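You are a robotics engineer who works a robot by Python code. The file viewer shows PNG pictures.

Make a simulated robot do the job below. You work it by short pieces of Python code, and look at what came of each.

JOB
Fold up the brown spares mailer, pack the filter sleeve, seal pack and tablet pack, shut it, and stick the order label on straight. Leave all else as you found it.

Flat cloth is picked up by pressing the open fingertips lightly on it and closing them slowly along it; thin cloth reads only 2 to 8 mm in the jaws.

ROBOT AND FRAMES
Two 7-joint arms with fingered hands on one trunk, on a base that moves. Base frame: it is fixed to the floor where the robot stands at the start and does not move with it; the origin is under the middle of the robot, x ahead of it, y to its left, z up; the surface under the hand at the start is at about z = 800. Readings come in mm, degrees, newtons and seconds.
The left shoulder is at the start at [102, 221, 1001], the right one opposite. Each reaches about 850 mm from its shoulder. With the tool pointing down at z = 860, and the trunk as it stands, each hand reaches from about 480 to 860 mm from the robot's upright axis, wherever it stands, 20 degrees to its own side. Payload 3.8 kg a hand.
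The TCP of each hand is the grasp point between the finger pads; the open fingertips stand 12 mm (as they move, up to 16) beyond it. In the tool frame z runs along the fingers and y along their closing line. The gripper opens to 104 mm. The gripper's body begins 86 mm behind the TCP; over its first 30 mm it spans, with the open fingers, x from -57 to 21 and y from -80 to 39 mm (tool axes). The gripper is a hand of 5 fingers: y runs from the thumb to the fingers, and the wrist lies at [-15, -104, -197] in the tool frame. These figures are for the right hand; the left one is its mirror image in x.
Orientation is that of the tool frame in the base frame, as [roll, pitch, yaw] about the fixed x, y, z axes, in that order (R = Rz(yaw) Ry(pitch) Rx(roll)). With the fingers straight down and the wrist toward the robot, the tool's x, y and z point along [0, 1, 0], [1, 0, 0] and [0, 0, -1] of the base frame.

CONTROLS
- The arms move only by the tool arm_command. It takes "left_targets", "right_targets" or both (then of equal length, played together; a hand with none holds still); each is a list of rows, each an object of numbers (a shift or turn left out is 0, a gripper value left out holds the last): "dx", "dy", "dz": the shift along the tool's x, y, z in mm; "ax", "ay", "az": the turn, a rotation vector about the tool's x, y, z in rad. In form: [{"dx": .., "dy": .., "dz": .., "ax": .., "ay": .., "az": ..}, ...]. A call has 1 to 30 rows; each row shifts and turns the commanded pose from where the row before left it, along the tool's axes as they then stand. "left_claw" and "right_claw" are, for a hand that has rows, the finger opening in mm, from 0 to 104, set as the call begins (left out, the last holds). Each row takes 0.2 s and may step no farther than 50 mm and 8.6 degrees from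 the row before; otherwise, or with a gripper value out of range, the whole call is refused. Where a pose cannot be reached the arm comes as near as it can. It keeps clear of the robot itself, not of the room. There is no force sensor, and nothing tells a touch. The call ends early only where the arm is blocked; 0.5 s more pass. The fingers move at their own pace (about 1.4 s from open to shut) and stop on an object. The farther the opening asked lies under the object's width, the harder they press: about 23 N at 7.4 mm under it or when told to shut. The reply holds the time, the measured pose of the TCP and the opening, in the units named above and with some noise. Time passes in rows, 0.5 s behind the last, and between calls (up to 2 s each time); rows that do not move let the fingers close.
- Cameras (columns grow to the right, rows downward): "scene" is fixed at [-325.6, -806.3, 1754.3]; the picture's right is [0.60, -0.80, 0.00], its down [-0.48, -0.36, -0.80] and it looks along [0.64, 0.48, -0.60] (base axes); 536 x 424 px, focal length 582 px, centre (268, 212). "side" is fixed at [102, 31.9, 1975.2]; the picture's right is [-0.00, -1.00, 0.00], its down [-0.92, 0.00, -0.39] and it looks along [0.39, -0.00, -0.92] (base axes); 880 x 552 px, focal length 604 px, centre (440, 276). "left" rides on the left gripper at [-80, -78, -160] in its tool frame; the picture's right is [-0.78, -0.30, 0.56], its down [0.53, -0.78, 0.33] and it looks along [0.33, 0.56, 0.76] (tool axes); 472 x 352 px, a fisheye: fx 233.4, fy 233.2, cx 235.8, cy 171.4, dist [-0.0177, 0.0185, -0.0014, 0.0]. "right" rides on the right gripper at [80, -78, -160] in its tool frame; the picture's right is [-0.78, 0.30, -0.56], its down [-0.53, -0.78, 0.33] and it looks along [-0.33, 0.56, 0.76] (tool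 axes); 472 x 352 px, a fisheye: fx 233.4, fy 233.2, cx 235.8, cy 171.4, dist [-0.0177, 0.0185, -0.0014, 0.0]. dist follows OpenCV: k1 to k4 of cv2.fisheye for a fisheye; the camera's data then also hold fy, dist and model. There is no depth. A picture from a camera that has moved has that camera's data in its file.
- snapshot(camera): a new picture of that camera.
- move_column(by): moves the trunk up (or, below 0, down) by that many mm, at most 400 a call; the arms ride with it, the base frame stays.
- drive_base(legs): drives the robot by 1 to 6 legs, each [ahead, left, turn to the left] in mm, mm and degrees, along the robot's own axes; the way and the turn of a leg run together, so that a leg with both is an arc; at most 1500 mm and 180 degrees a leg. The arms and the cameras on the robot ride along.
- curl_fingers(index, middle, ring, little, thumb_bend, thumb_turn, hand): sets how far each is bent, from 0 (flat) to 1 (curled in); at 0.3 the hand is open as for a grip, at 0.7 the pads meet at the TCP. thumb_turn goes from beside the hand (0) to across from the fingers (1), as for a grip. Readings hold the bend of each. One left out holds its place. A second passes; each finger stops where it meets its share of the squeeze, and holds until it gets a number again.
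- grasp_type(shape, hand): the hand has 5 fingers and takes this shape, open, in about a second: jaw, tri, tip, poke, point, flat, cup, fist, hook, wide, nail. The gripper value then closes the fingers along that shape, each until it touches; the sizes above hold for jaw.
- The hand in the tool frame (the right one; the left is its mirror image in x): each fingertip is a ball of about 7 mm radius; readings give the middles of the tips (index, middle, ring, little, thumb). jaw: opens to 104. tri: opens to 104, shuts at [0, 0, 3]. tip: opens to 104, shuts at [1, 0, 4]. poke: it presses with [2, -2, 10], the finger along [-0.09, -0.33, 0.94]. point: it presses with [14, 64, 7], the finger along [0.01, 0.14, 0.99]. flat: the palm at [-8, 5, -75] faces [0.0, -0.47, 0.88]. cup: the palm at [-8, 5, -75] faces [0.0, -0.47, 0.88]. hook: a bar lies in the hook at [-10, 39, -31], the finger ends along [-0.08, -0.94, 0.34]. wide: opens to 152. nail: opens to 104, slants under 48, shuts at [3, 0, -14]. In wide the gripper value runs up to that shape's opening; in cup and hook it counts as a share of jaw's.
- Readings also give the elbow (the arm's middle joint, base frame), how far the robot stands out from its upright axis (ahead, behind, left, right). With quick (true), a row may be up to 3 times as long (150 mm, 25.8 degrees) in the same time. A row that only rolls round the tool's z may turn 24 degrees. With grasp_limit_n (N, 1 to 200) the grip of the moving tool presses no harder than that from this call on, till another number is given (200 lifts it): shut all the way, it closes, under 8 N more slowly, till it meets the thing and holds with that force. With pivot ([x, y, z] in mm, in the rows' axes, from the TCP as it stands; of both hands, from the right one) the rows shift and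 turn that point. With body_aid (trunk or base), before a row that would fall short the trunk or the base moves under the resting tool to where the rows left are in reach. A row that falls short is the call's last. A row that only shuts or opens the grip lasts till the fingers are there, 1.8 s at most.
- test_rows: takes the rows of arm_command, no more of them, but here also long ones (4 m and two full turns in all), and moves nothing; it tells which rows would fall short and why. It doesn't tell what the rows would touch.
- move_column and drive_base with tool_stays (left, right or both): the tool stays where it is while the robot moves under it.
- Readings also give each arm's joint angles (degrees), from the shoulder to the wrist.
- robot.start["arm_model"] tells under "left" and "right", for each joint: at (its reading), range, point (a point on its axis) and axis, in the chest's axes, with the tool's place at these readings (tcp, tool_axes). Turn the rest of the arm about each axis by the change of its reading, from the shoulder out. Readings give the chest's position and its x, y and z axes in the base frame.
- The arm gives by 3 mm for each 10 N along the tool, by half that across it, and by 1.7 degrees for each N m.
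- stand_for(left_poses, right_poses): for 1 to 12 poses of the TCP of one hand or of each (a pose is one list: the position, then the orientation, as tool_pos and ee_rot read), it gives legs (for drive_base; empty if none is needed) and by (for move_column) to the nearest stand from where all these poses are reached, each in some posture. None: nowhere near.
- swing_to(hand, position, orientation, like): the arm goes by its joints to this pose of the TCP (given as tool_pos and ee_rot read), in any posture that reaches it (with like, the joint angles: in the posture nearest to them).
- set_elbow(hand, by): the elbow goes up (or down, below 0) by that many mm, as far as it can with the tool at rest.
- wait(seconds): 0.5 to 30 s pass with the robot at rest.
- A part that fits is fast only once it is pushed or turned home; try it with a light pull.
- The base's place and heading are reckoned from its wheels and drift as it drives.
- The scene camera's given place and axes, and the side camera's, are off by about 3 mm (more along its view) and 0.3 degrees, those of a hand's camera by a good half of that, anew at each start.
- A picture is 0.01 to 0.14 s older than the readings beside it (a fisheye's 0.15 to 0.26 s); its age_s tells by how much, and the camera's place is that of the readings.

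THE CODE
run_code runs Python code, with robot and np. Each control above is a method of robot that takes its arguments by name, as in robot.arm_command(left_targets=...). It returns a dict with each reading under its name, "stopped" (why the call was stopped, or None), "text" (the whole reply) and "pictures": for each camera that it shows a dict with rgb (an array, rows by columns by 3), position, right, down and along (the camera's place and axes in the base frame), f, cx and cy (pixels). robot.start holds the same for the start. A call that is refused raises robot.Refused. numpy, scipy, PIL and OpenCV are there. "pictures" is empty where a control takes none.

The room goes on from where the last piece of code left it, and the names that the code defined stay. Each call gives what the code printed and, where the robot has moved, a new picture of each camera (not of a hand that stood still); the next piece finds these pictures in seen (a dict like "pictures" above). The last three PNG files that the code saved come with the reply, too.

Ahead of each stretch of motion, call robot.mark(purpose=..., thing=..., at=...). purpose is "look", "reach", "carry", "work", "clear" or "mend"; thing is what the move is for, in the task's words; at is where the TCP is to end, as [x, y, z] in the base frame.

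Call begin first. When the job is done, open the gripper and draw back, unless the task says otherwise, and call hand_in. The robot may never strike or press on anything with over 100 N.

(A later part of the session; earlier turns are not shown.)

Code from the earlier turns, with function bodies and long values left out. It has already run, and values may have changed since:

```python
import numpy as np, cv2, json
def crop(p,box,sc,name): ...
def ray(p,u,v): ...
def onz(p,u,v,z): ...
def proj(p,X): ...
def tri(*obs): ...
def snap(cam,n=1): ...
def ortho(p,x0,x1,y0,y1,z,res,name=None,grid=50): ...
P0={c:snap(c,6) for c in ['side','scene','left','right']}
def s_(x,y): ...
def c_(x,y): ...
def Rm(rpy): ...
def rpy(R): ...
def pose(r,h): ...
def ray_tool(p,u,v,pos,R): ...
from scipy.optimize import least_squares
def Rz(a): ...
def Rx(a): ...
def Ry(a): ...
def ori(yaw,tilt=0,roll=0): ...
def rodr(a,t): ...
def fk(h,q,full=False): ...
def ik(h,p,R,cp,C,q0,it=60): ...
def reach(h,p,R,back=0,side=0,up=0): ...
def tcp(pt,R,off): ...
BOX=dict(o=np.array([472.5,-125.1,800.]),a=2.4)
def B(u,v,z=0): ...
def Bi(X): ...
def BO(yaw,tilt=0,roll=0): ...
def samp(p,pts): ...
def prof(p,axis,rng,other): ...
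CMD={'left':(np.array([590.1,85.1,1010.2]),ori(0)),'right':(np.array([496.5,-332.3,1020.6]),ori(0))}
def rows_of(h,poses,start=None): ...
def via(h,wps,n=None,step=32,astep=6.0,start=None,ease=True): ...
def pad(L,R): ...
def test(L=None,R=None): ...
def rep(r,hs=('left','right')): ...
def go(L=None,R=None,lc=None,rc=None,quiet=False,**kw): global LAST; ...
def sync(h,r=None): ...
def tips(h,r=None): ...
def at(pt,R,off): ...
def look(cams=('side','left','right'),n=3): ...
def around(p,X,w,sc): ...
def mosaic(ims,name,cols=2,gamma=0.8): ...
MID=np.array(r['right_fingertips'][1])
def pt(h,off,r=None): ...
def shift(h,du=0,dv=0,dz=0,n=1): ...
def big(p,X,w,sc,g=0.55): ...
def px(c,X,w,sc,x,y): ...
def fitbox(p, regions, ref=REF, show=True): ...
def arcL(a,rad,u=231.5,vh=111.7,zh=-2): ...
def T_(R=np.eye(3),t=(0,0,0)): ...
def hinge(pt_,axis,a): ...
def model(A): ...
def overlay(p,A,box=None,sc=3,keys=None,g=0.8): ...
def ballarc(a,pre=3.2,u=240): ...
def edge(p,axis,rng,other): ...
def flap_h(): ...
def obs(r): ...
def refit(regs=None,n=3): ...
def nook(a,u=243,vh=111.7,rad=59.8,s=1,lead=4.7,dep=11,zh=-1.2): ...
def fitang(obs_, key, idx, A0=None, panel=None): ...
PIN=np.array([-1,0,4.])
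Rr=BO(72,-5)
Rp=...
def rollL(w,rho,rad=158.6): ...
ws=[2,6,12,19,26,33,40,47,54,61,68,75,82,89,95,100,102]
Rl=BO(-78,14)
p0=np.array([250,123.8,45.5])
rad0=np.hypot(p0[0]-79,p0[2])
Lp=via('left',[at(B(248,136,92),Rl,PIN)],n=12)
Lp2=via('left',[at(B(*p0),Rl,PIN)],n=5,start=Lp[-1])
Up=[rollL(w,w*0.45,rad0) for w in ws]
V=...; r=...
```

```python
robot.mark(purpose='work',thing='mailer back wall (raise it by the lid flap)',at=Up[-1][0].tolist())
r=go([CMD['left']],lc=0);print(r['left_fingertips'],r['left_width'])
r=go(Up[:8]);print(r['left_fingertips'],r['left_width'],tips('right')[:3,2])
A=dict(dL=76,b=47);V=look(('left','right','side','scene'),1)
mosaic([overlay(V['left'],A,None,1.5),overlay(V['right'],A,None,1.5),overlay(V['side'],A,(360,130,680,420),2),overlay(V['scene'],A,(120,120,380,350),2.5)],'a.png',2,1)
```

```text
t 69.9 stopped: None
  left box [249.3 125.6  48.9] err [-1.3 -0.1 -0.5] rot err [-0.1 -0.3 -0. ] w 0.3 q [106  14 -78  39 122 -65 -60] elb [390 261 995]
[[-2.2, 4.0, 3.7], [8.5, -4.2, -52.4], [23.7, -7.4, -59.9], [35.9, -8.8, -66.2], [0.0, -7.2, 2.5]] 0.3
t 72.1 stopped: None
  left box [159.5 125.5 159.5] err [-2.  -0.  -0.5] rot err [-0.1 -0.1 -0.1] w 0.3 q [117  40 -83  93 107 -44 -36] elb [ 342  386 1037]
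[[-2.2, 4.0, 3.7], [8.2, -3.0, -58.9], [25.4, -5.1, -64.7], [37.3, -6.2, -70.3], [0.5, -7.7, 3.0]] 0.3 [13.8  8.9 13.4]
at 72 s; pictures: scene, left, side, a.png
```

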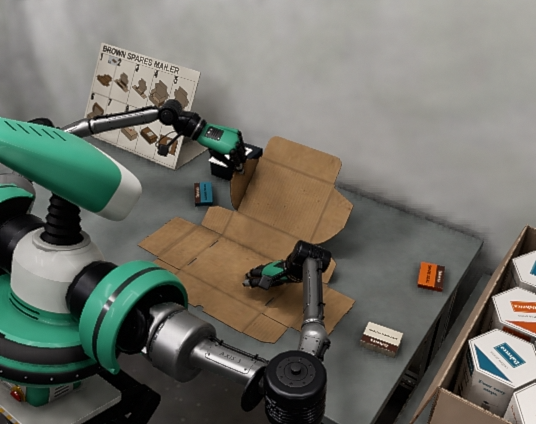

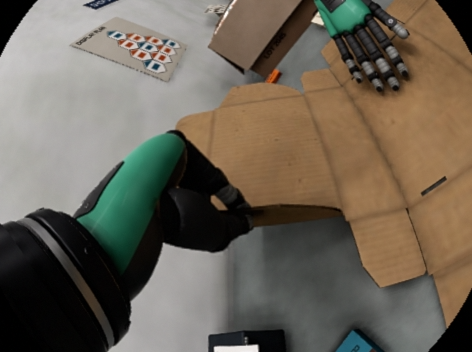

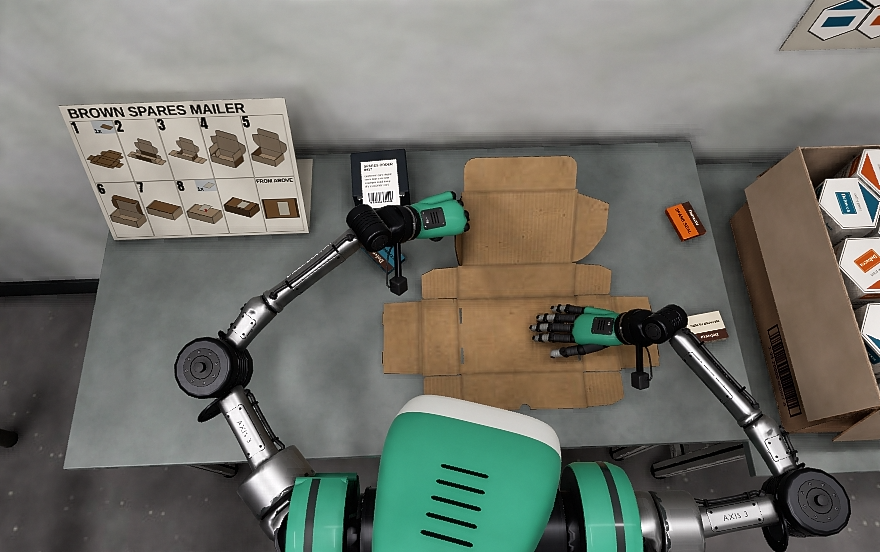

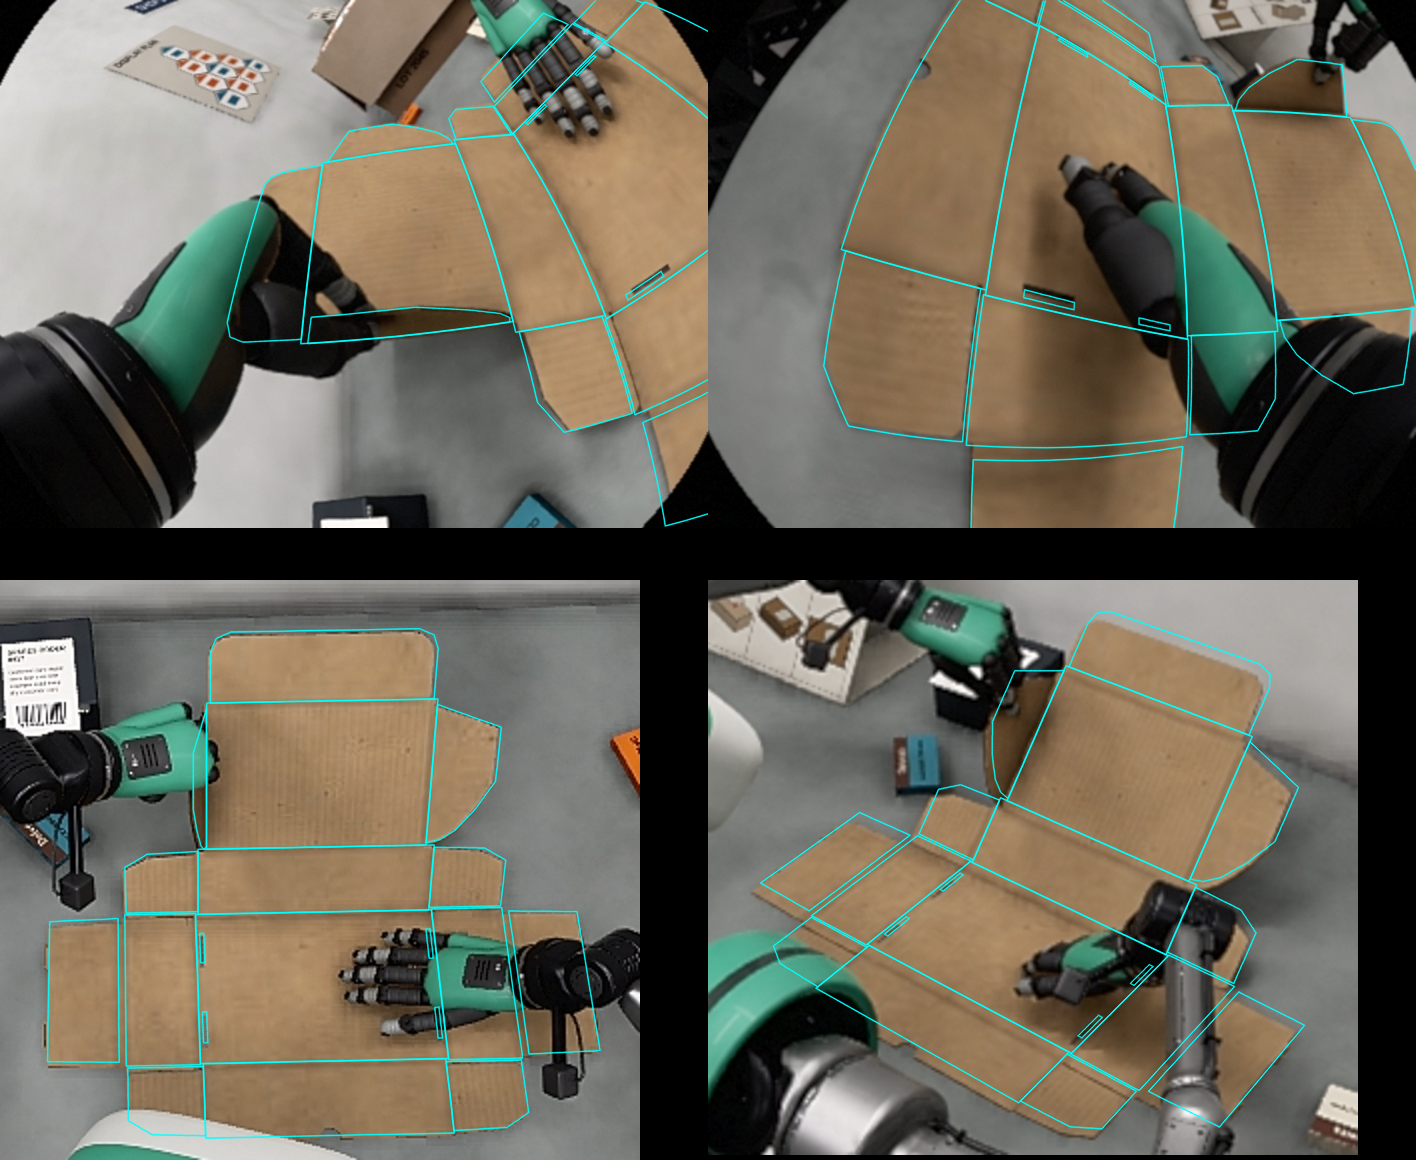

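```python
Up2=[rollL(w,min(w*0.45,45),rad0) for w in (54,62,70,78,86,93,99,104,107,108)]
r=test(Up2)
if 'every row is in reach' in r['text']:
    r=go(Up2);print(r['left_fingertips'],r['left_width'],tips('right')[:3,2])
    A=dict(dL=76,b=108);V=look(('left','right','side','scene'),1)
    mosaic([overlay(V['left'],A,None,1.5),overlay(V['right'],A,None,1.5),overlay(V['side'],A,(360,130,680,420),2),overlay(V['scene'],A,(120,120,380,350),2.5)],'a.png',2,1)
```

```text
left hand would fall short: row 9 (row 9: joint 4 at its end (1 is at the shoulder); short by 10.0 mm and 0.0 degrees; the last pose is in reach with the trunk moved by 50.0 mm; with body_aid the robot looks for a place from which the rows are in reach)
left fingertips at the last pose, as now bent (base frame): [[453.0, -9.0, 949.0], [414.0, 14.0, 994.0], [422.0, 21.0, 1009.0], [426.0, 25.0, 1020.0], [455.0, 2.0, 948.0]]
at 72 s; pictures: scene, side
```

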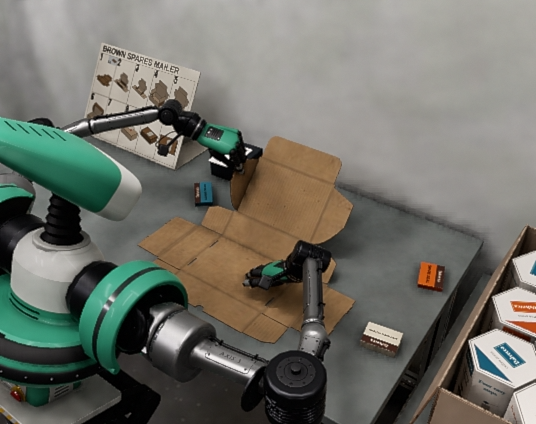

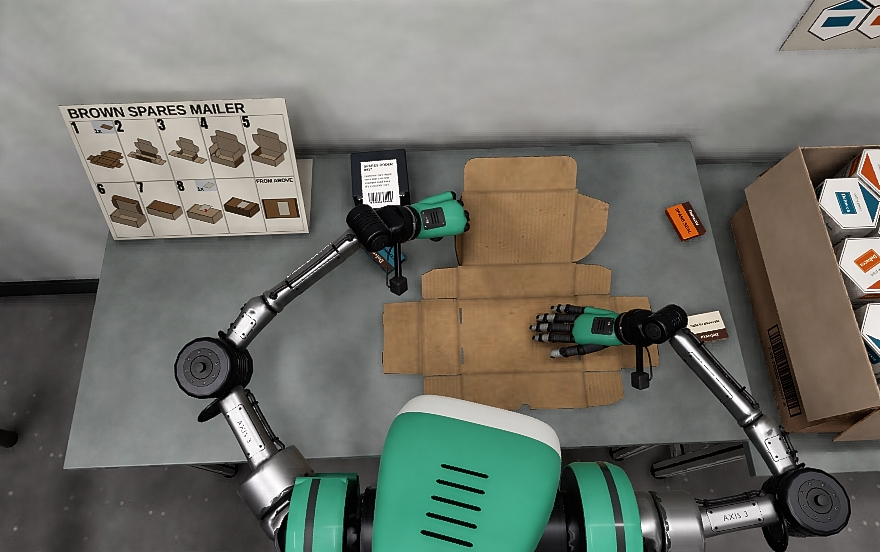

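```python
for mx in (40,37,34):
    Up2=[rollL(w,21+(mx-21)*min(1,(w-47)/50),rad0) for w in (54,62,70,78,86,93,99,104,107,108)]
    r=robot.test_rows(left_targets=rows_of('left',Up2));print(mx,r['text'][:120])
    if 'every row is in reach' in r['text']: break
if 'every row is in reach' in r['text']:
    r=go(Up2);print(r['left_fingertips'],r['left_width'],tips('right')[:3,2])
    A=dict(dL=76,b=108);V=look(('left','right','side','scene'),1)
    mosaic([overlay(V['left'],A,None,1.5),overlay(V['right'],A,None,1.5),overlay(V['side'],A,(360,130,680,420),2),overlay(V['scene'],A,(120,120,380,350),2.5)],'a.png',2,1)
```

```text
40 every row is in reach
left fingertips at the last pose, as now bent (base frame): [[453.0, -10.0, 949.0], [419.0, 13.0, 
t 74.5 stopped: None
  left box [-20.6 126.8 154.7] err [-1.6  1.8  2.7] rot err [-0.  -0.2 -0. ] w 0.3 q [122  61 -87 144  59 -38   9] elb [ 263  466 1044]
[[-2.1, 4.5, 3.4], [8.2, -3.0, -58.9], [24.9, -4.2, -66.1], [36.9, -4.7, -70.8], [2.9, -4.3, 1.8]] 0.3 [13.8  7.7 13.3]
at 75 s; pictures: scene, left, side, a.png
```

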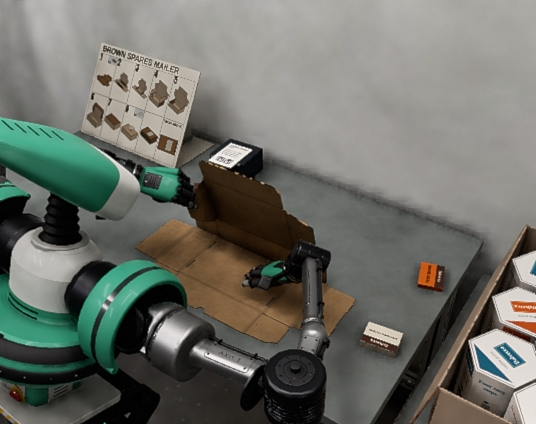

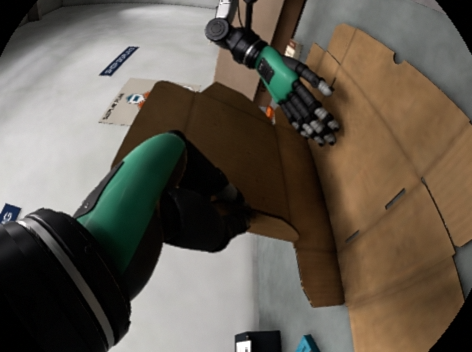

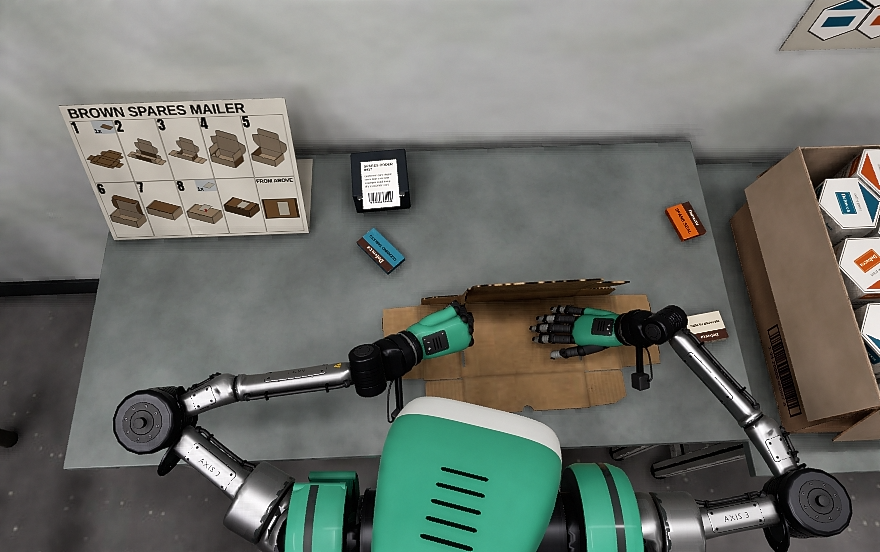

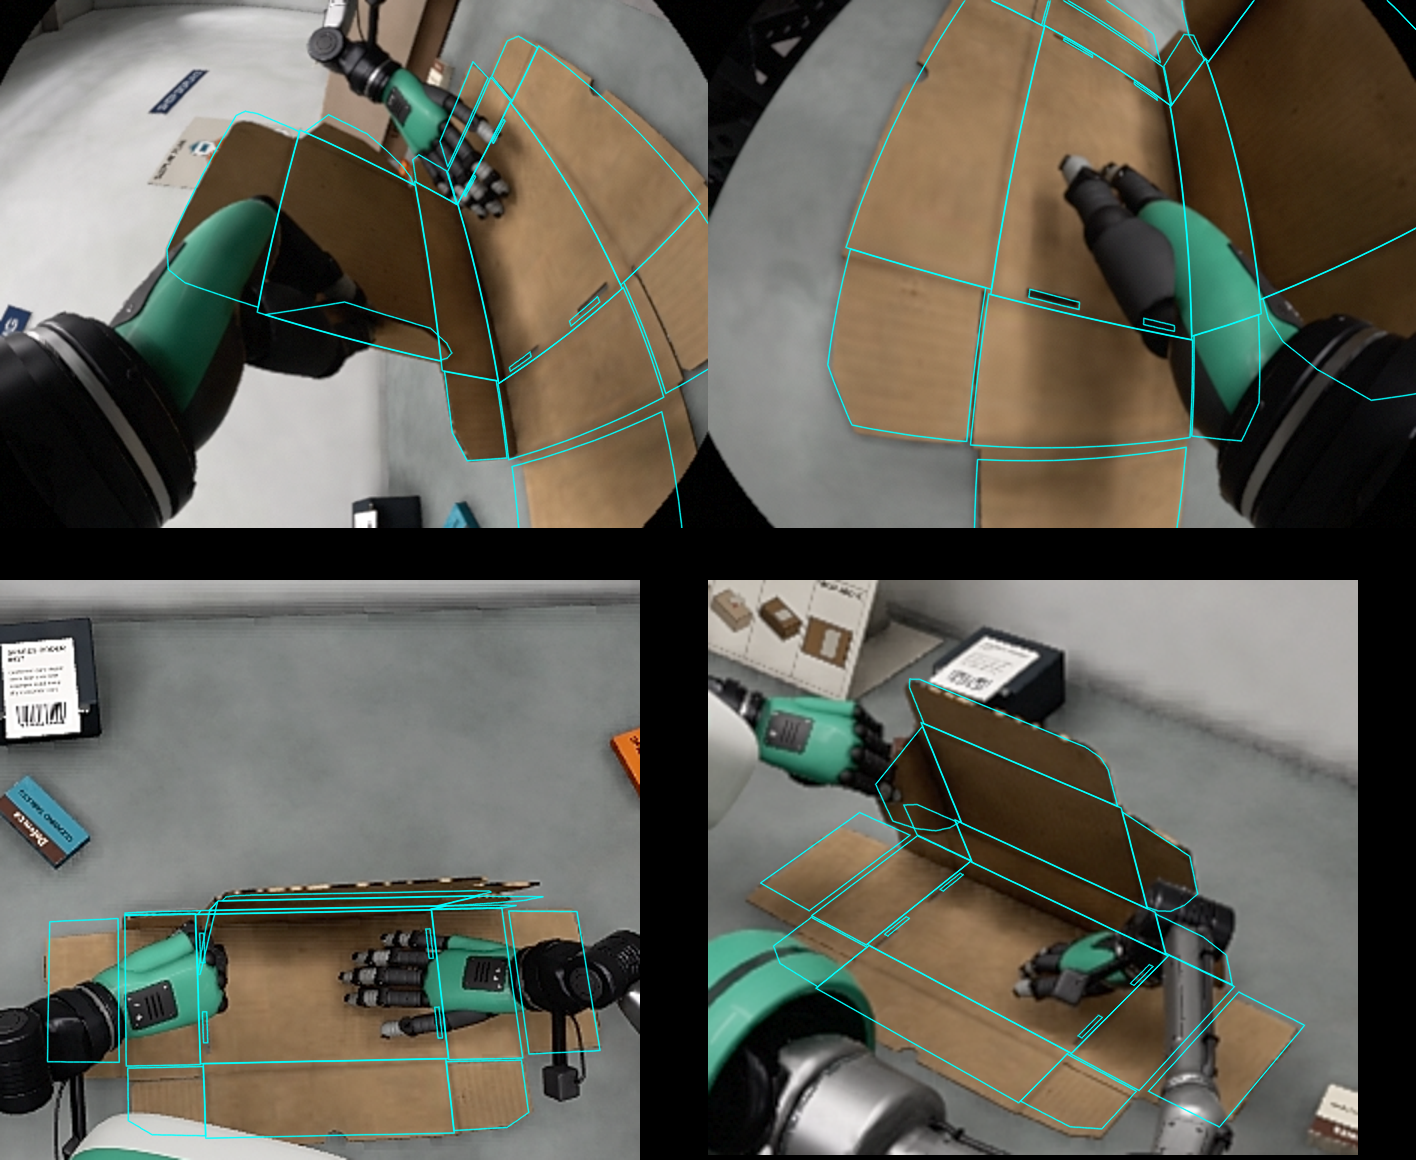

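```python
robot.mark(purpose='clear',thing='mailer back wall',at=B(-40,150,170).tolist())
Dn=[rollL(w,rho,rad0-2) for w,rho in ((104,39),(97,36),(90,33),(85,31))]
r=go(Dn)
r=go([CMD['left']]+via('left',[(B(-45,130,185),BO(-70,8,18))],n=5),lc=45)
refit([(20,64,108,126),(-64,-20,108,126),(-70,70,265,285),(-170,-135,-200,-20),(-90,-70,-200,-20)])
A=dict(dL=76,b=74);V=look(('left','right','side','scene'),2)
mosaic([overlay(V['left'],A,None,1.5),overlay(V['right'],A,None,1.5),overlay(V['side'],A,(360,130,680,420),2),overlay(V['scene'],A,(120,120,380,350),2.5)],'a.png',2,1)
```

```text
t 75.8 stopped: None
  left box [ 45.4 126.8 176.7] err [-2.2  1.8  0.6] rot err [-0.1  0.4 -0.3] w 0.3 q [126  55 -88 125  88 -37 -12] elb [ 288  443 1057]
t 78.7 stopped: None
  left box [-46.2 129.6 184.1] err [-1.2 -0.4 -0.9] rot err [-0.  -0.1  0.1] w 45.7 q [140  50 -87 133  92 -58  19] elb [ 280  424 1110]
box fit [465.81, -128.67, 3.2] rms 0.93
at 79 s; pictures: scene, left, side, a.png
```

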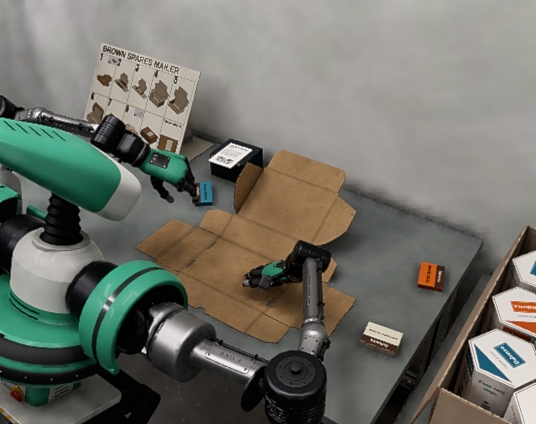

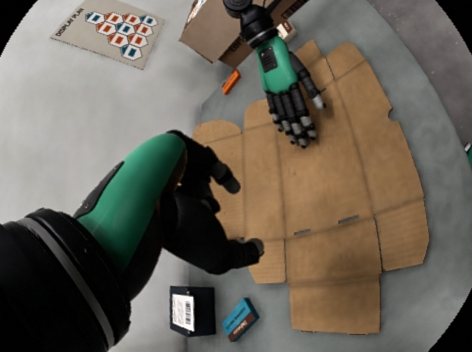

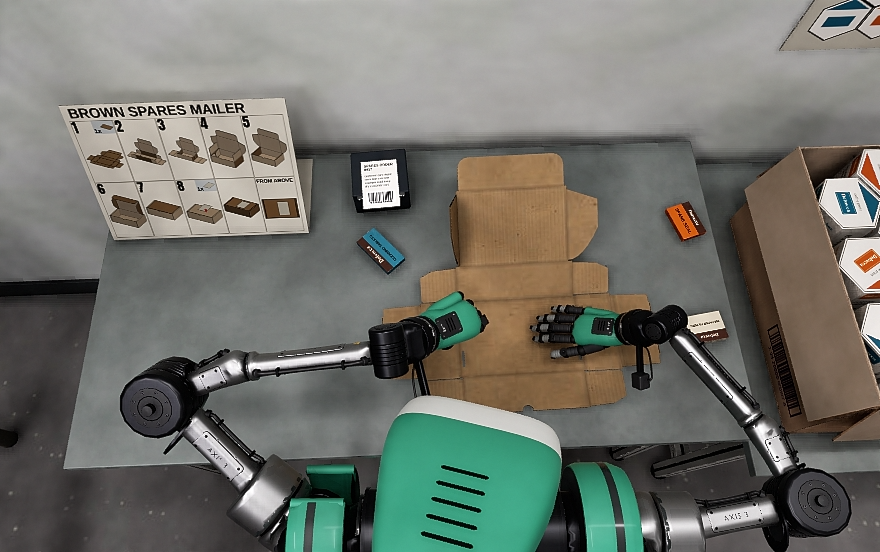

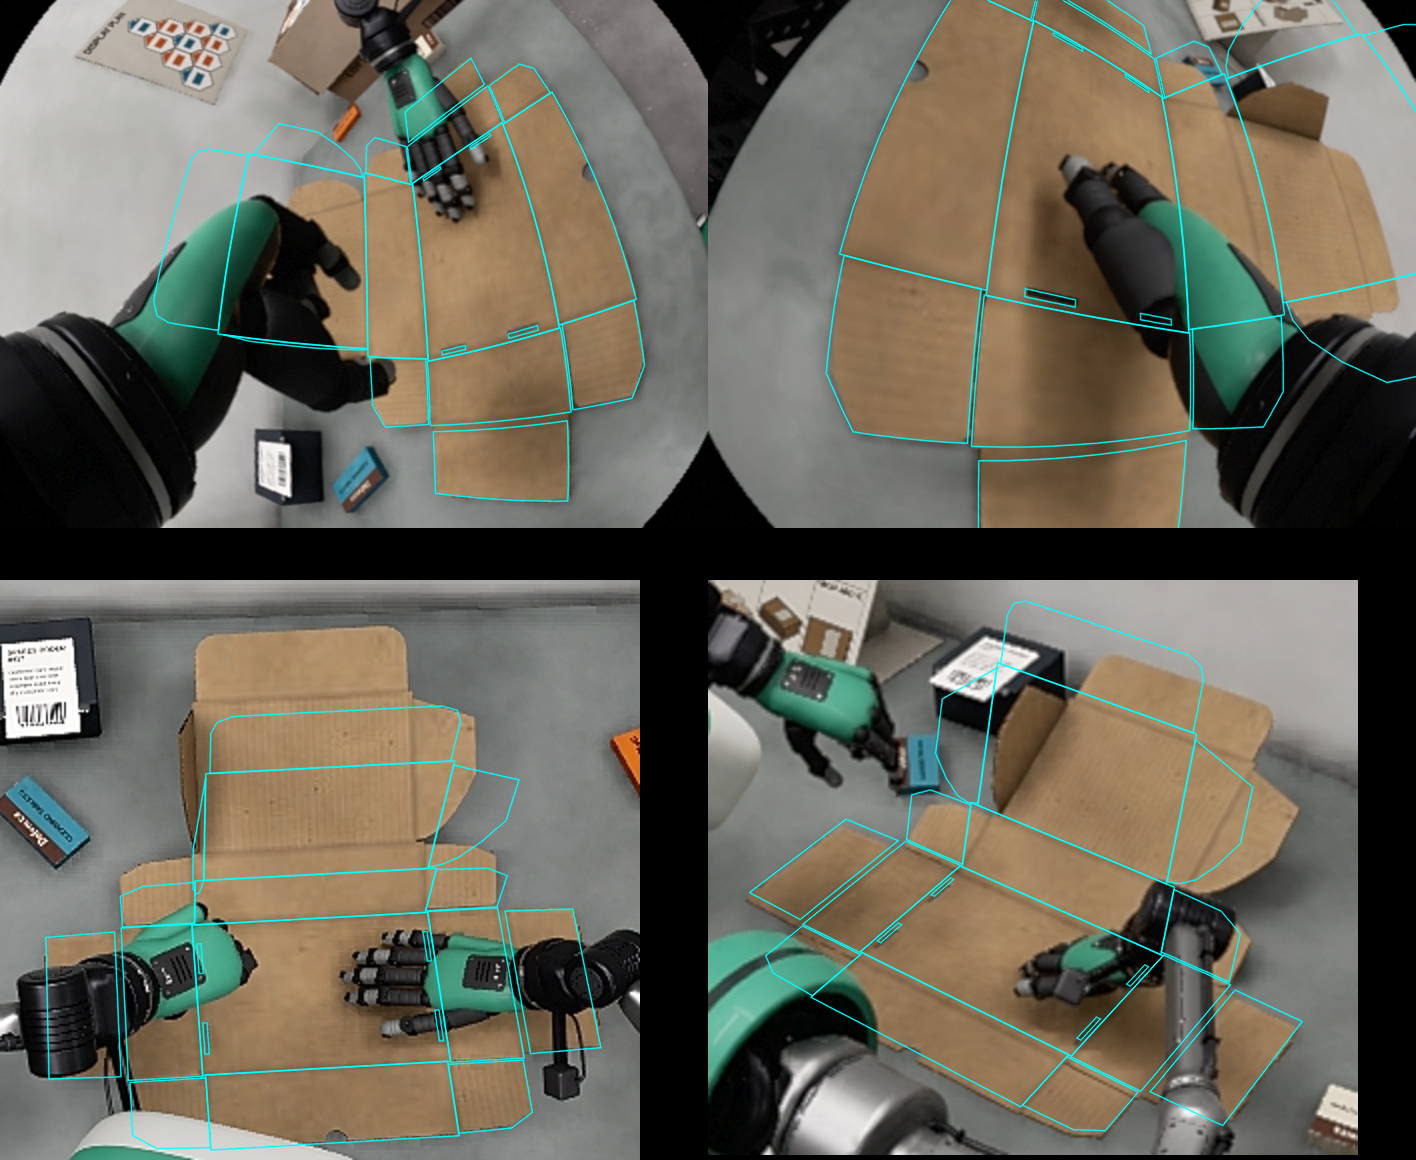

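```python
# side tile: box (360,130), scale 2, y offset 580 ; scene tile: box (120,120), scale 2.5, offset (708,580)
def sd(x,y): return (V['side'],360+x/2,130+(y-580)/2)
def sc_(x,y): return (V['scene'],120+(x-708)/2.5,120+(y-580)/2.5)
SCOFF=np.mean([proj(P0['scene'],X)[0]-np.array(c_(*uv)) for X,uv in (([387.9,146.,800],(232,642)),([409.8,-402,800],(788,928)),([757,-290,800],(894,622)))],0);print('scene px offset',SCOFF)
def fitA(items,A0,keys):
    def res(x):
        A_=dict(A0);A_.update(dict(zip(keys,x)));M=model(A_)
        return np.concatenate([proj(p,B(*M[k][i]))[0]-(SCOFF if p['f']>580 and p['f']<590 else 0)-[u,v] for (p,u,v),k,i in items])
    s=least_squares(res,[A0.get(k,0) for k in keys]);A_=dict(A0);A_.update({k:round(float(v),1) for k,v in zip(keys,s.x)});print(A_,'res',s.fun.round(1));return A_
A=fitA([(sc_(1298,808),'dR',5),(sc_(1255,752),'l',1),(sd(475,716),'dR',5),(sd(412,692),'l',1),(sc_(918,828),'ebL',2),(sd(121,872),'ebL',2),(sd(496,853),'ebR',2)],dict(dL=76,b=45,l=-10),['b','l'])
mosaic([overlay(V['left'],A,None,1.5),overlay(V['right'],A,None,1.5),overlay(V['side'],A,(360,130,680,420),2),overlay(V['scene'],A,(120,120,380,350),2.5)],'a.png',2,1)
```

```text
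scene px offset [ 1.7 -2.9]
{'dL': 76, 'b': 24.4, 'l': 12.5} res [-0.7  0.1 -1.7  3.7  0.9  2.   1.   1.   4.6 -7.9 -0.9  1.6 -1.3  1.2]
at 79 s; pictures: a.png
```

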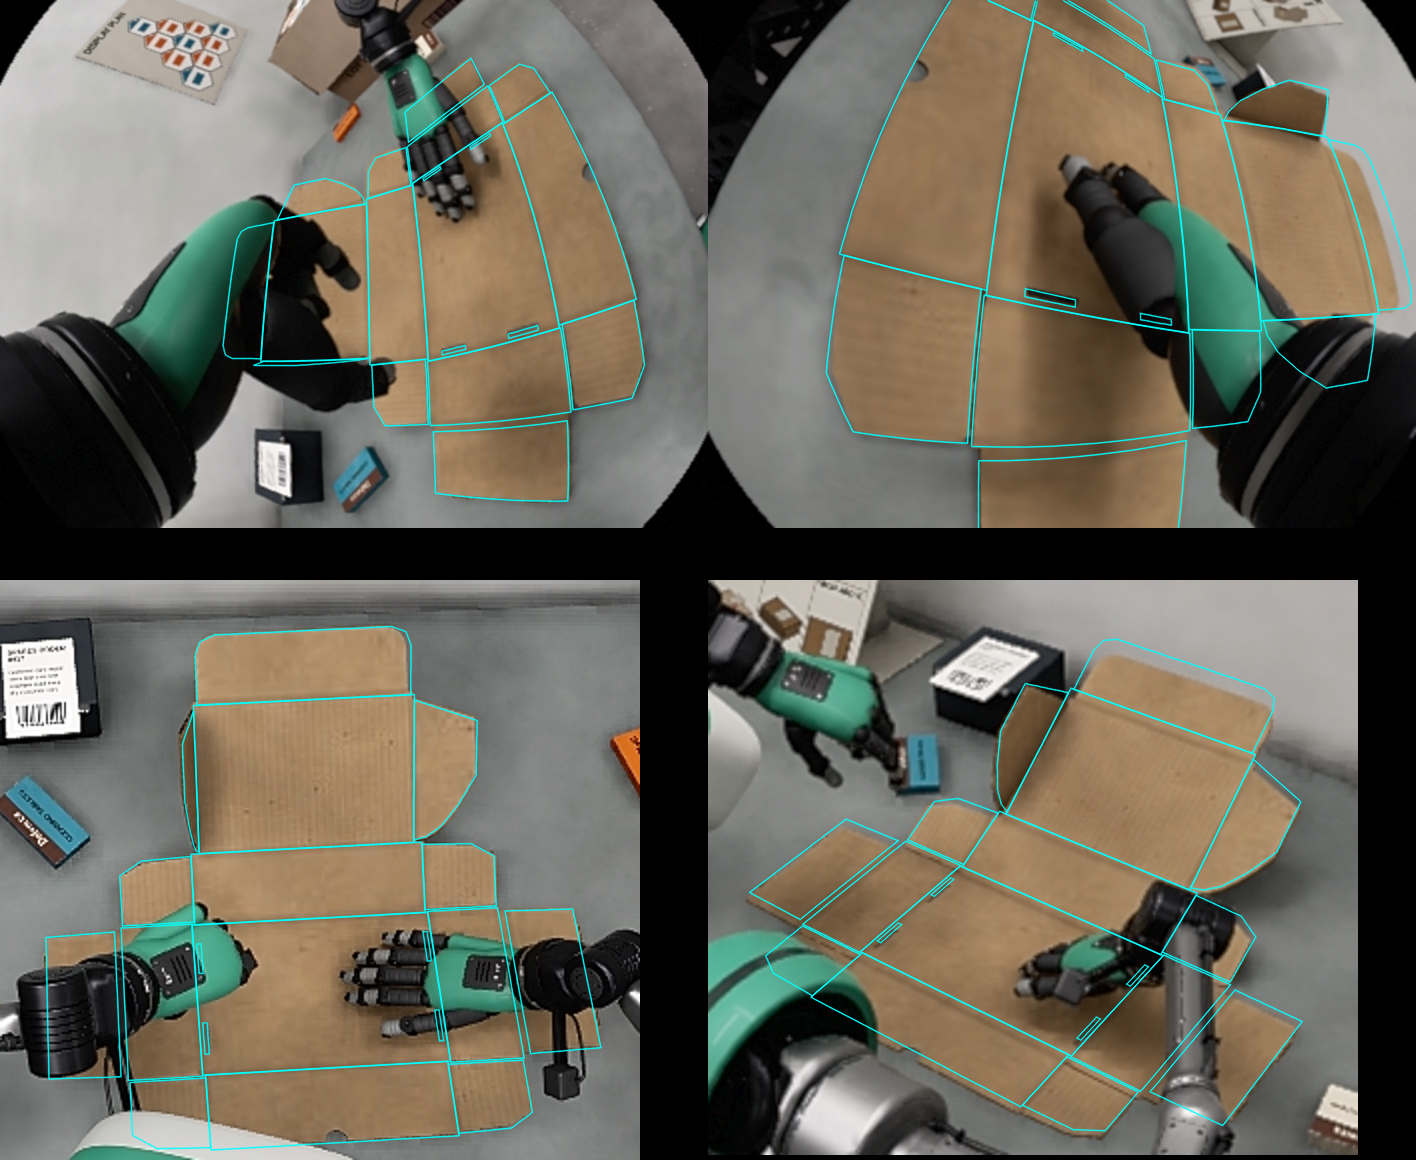

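```python
A=dict(dL=76,b=26,l=7)
BALL=np.array([-2.0,-22.5,-14.6])
Rl=BO(-38,-4,-10);Rr=BO(95,-5)
Lp=via('left',[at(B(-120,95,110),BO(-50,0,0),BALL),at(B(-165,60,30),Rl,BALL)],n=13)
Rp=via('right',[at(B(20,-30,20),BO(76,-5),MID),at(B(52,-30,20),Rr,MID),at(B(55,-30,-3),Rr,MID)],n=9)
def nookF(a,v=60,rad=69.6,uh=-79,lead=4.7,dep=11.3,zh=-1.2):
    a=np.radians(a);return B(uh-(rad*np.cos(a)+np.sin(a)+lead),v,zh+rad*np.sin(a)-np.cos(a)+dep)
Arc=[at(nookF(a),Rl,BALL) for a in range(0,166,15)]
r=test(Lp+Arc,Rp)
if 'every row is in reach' in r['text']:
    robot.mark(purpose='reach',thing='mailer front wall (nail to its edge, right hand holds the base)',at=Arc[0][0].tolist())
    r=robot.grasp_type(shape='nail',hand='left');LAST=r
    r=go(Lp,Rp,lc=30);print(r['left_fingertips'],tips('right'))
    r=robot.curl_fingers(index=0.92,hand='left');LAST=r;print(r['left_fingertips'],tips('left'))
    V=look(('left','right','side'),2)
    mosaic([overlay(V['left'],A,None,1.5),overlay(V['right'],A,None,1.5)],'a.png',2,1)
    print(edge(V['left'],'u',(-135,-175),(20,50)) if 0 else prof(V['left'],'u',(-175,-60),(20,45)),prof(V['right'],'u',(-175,-60),(-80,-40)))
```

```text
every row is in reach
left fingertips at the last pose, as now bent (base frame): [[487.0, -99.0, 806.0], [472.0, -68.0, 858.0], [480.0, -52.0, 863.0], [486.0, -41.0, 868.0], [438.0, -64.0, 812.0]]
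right fingertips at the last pose, as now bent (base frame): [[503.0, -168.0, 804.0], [524.0, -155.0, 797.0], [547.0, -159.0, 803.0], [572.0, -178.0, 817.0], [480.0, -208.0, 829.0]]
t 82.7 stopped: None
  left box [-147.3   46.1   13.2] err [ 1.2 -0.2 -0.5] rot err [ 0.  -0.1 -0.2] w 29.9 q [ 130   22 -100  139   67  -63   95] elb [ 368  306 1094]
  right box [  54.7 -137.2   -8.9] err [0.1 0.4 3.5] rot err [ 1.5 -0.2 -0.2] w 0.0 q [-37 121  44  93 142 -67 -85] elb [ 254 -462 1078]
[[-2.9, 21.0, -13.7], [8.7, -3.7, -47.4], [25.3, -6.8, -54.1], [35.8, -8.4, -62.1], [-2.0, -23.5, -15.1]] [[ 34.2 -40.4   9.9]
 [ 55.6 -24.7   7.1]
 [ 79.3 -35.1   9.3]
 [102.7 -54.9  22.9]
 [  9.2 -80.5  34.1]]
[[-6.4, -4.2, -32.8], [8.7, -3.7, -47.4], [25.3, -6.8, -54.1], [35.8, -8.4, -62.1], [-2.0, -23.5, -15.1]] [[-149.2   47.1   46.9]
 [-137.5   60.    58.6]
 [-128.9   75.5   62.6]
 [-122.5   85.4   68.7]
 [-164.6   60.8   30.1]]
('dark', array([-149.8, -129.2, -110.2,  -79.8]), 'edges', array([-148.8, -133.5])) ('dark', array([-151. ,  -75.2]), 'edges', array([-148.5]))
at 84 s; pictures: scene, right, left, side, a.png
```

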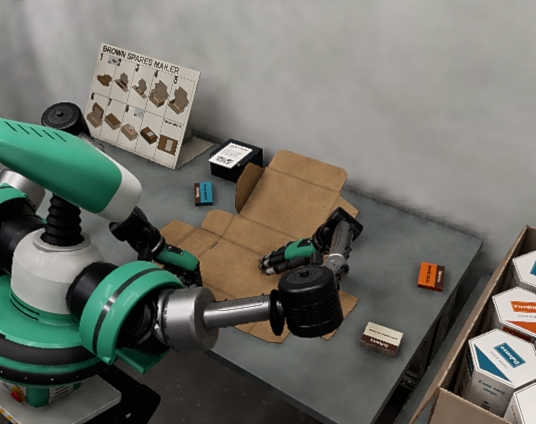

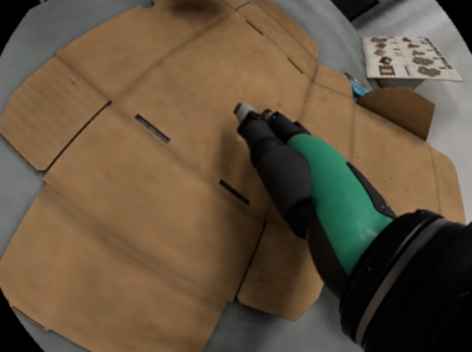

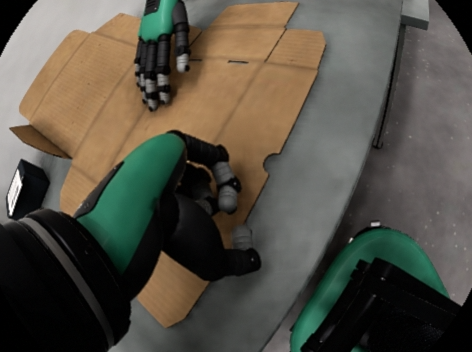

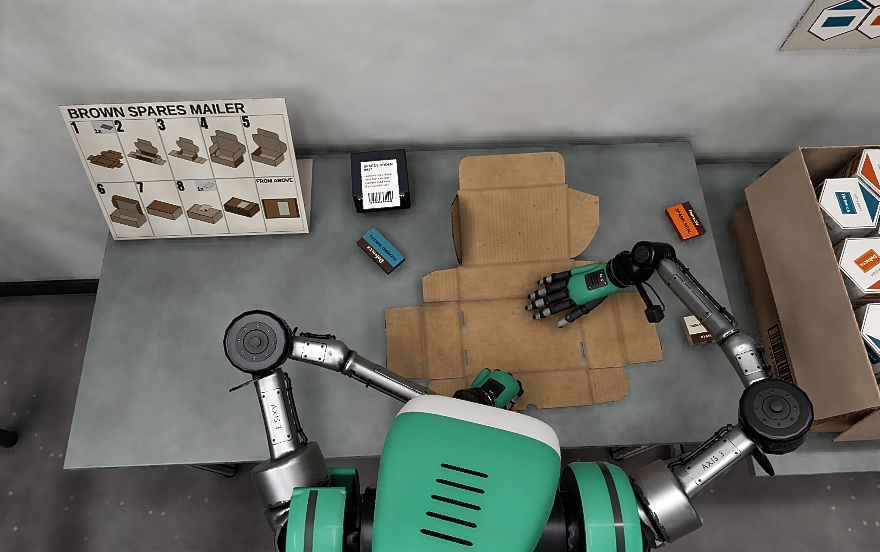

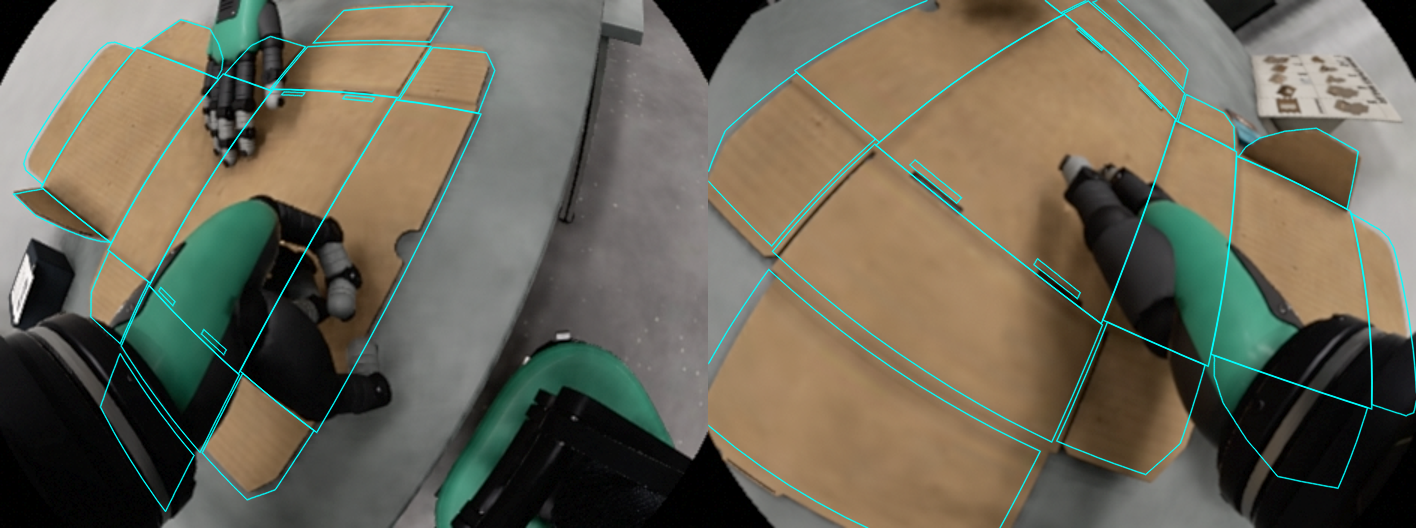

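```python
refit([(20,64,108,126),(-64,-20,108,126),(-64,-20,-126,-108),(-70,70,265,285),(-170,-135,-200,-20),(-90,-70,-200,-20)])
print(prof(V['left'],'u',(-175,-60),(20,45)),prof(V['right'],'u',(-175,-60),(-80,-40)),prof(V['side'],'u',(-175,-60),(-100,-40)))
Rl=BO(-38,-4,-10)
robot.mark(purpose='work',thing='mailer front wall (fold up)',at=at(nookF(30),Rl,BALL)[0].tolist())
r=go(via('left',[at(B(-163,60,12),Rl,BALL),at(B(-162,60,6),Rl,BALL)],n=4));print(tips('left')[4],r['left_fingertips'][4])
V=look(('left',),2);print(prof(V['left'],'u',(-175,-60),(25,48)))
mosaic([overlay(V['left'],A,(180,140,320,280),5)],'a.png',1,1)
```

```text
box fit [469.63, -135.49, 3.67] rms 0.19
('dark', array([-153. , -127.8, -122.8,  -89. ,  -63.8]), 'edges', array([-152.2, -133.5])) ('dark', array([-79.2]), 'edges', array([-152.2])) ('dark', array([-153.2,  -80. ]), 'edges', array([-152.8]))
t 85.2 stopped: None
  left box [-145.6   48.3   -8.8] err [-0.3  1.9  1.5] rot err [-0.2 -0.2 -0.3] w 13.4 q [ 127   20 -103  137   62  -62   97] elb [ 372  294 1078]
[-162.6   63.     8.1] [-1.7, -23.5, -15.3]
('dark', array([-152.5, -136.2,  -80.5,  -64.2]), 'edges', array([-151.5, -144.5]))
at 85 s; pictures: scene, left, side, a.png
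```

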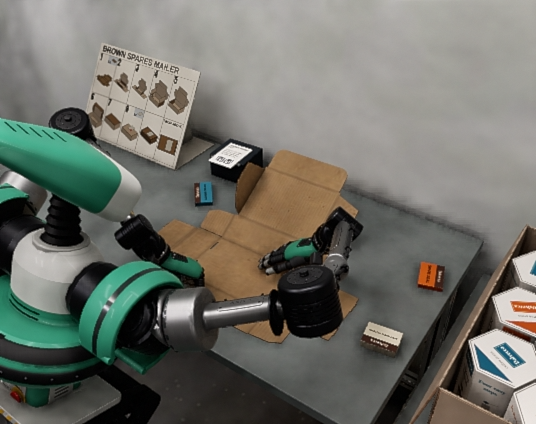

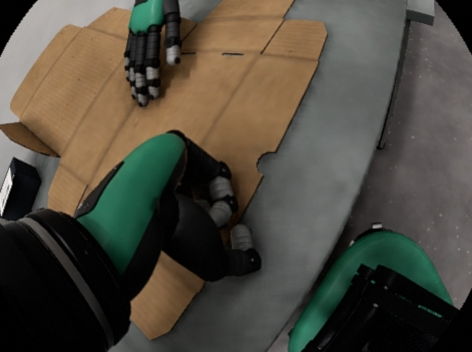

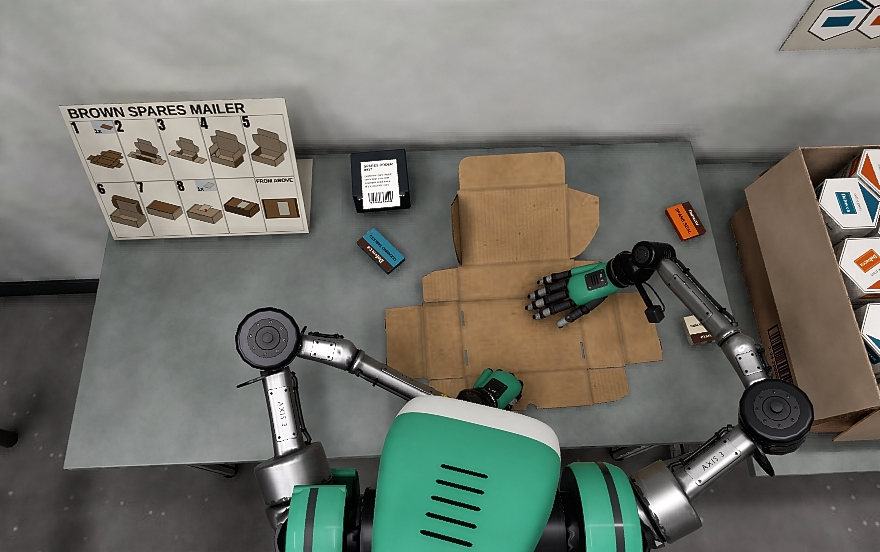

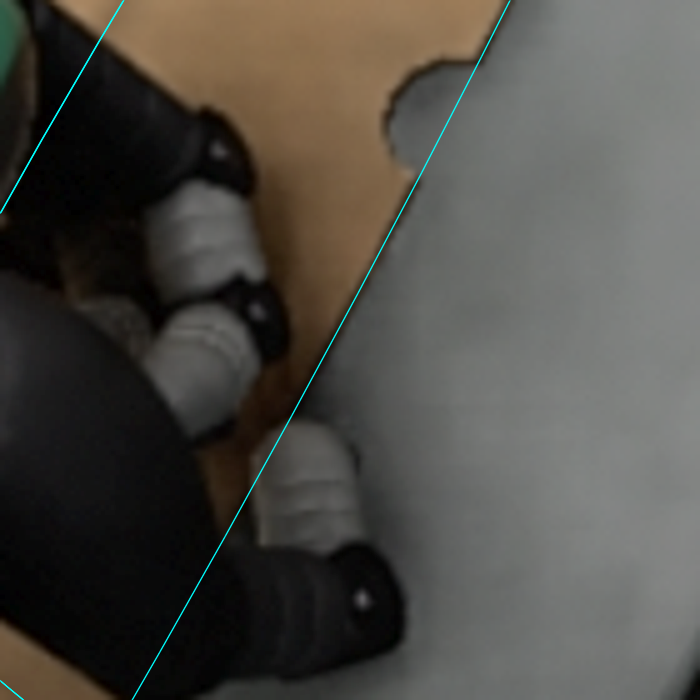

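```python
Lp=[at(B(u,60,5.8),Rl,BALL) for u in (-159,-156,-154,-153)]+[at(nookF(a,rad=69.3,dep=11),Rl,BALL) for a in (0,4,9,15,21,28,35)]
r=go(Lp);print(tips('left')[4],r['left_fingertips'][4])
V=look(('left','right'),1);A['f']=35
mosaic([overlay(V['left'],A,None,1.5),overlay(V['right'],A,None,1.5)],'a.png',2,1)
```

```text
t 87.9 stopped: None
  left box [-127.7   48.8   31.6] err [-3.3  2.2 -0.9] rot err [ 0.  -0.1 -0.3] w 16.9 q [130  24 -98 134  71 -62  89] elb [ 364  310 1098]
[-148.3   63.5   46.6] [-3.4, -26.3, -12.8]
at 88 s; pictures: scene, left, side, a.png
```

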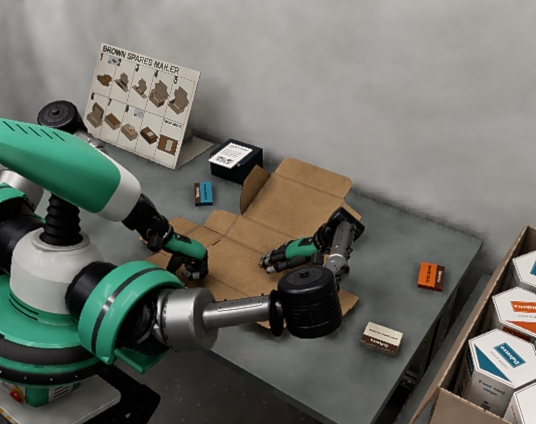

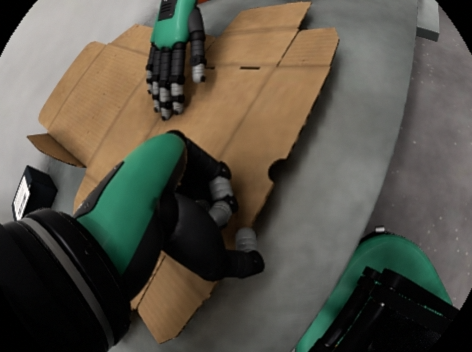

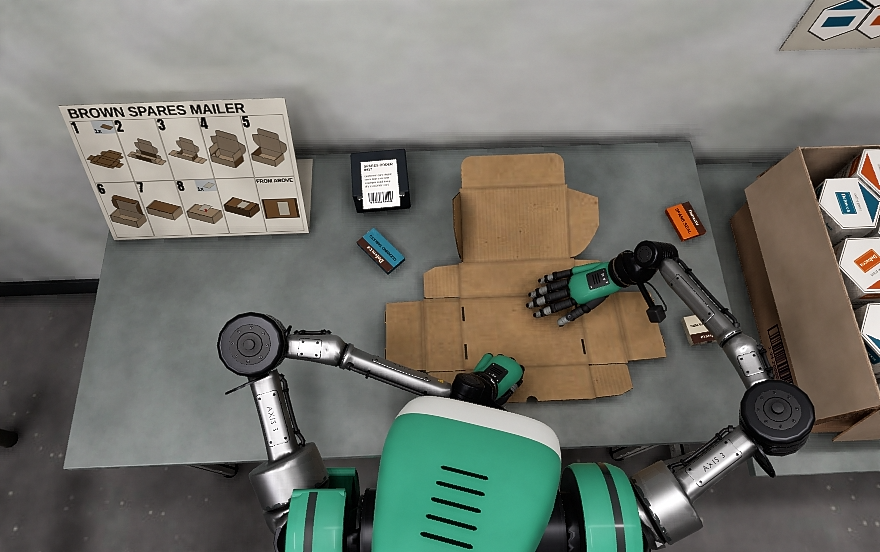

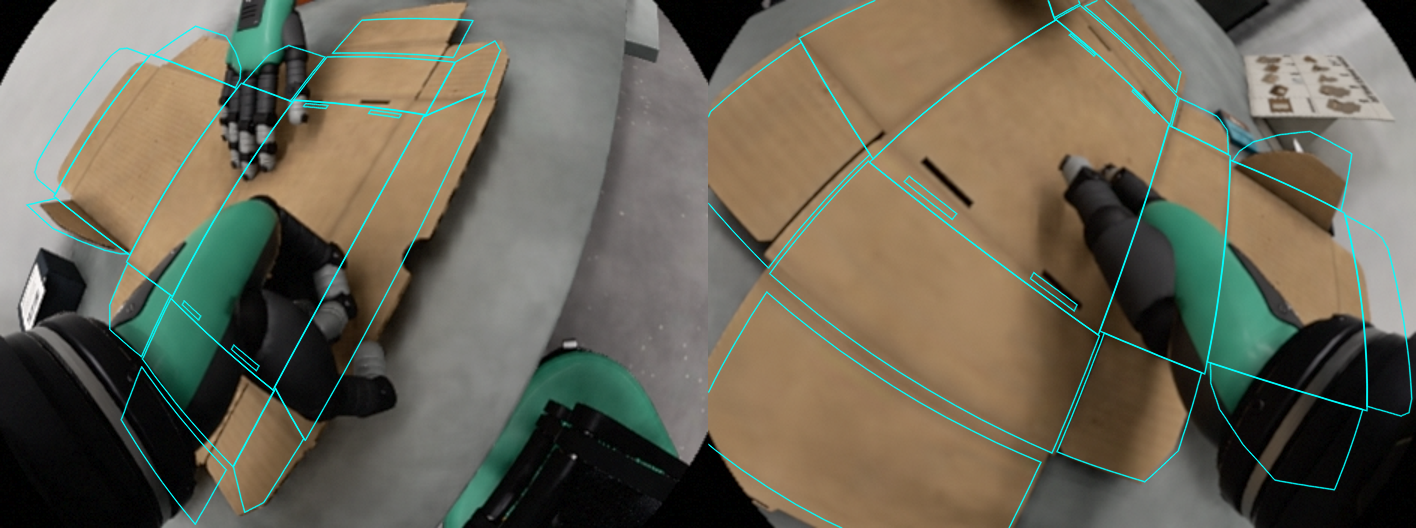

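```python
V=look(('left','right','side'),3)
mosaic([overlay(V['left'],{},(170,0,370,240),3.2,['base']),overlay(V['right'],{},(60,40,300,280),3.2,['base'])],'a.png',2,1)
crop(V['side'],(380,280,680,420),4.6,'b.png')
```

```text
at 88 s; pictures: a.png, b.png
```

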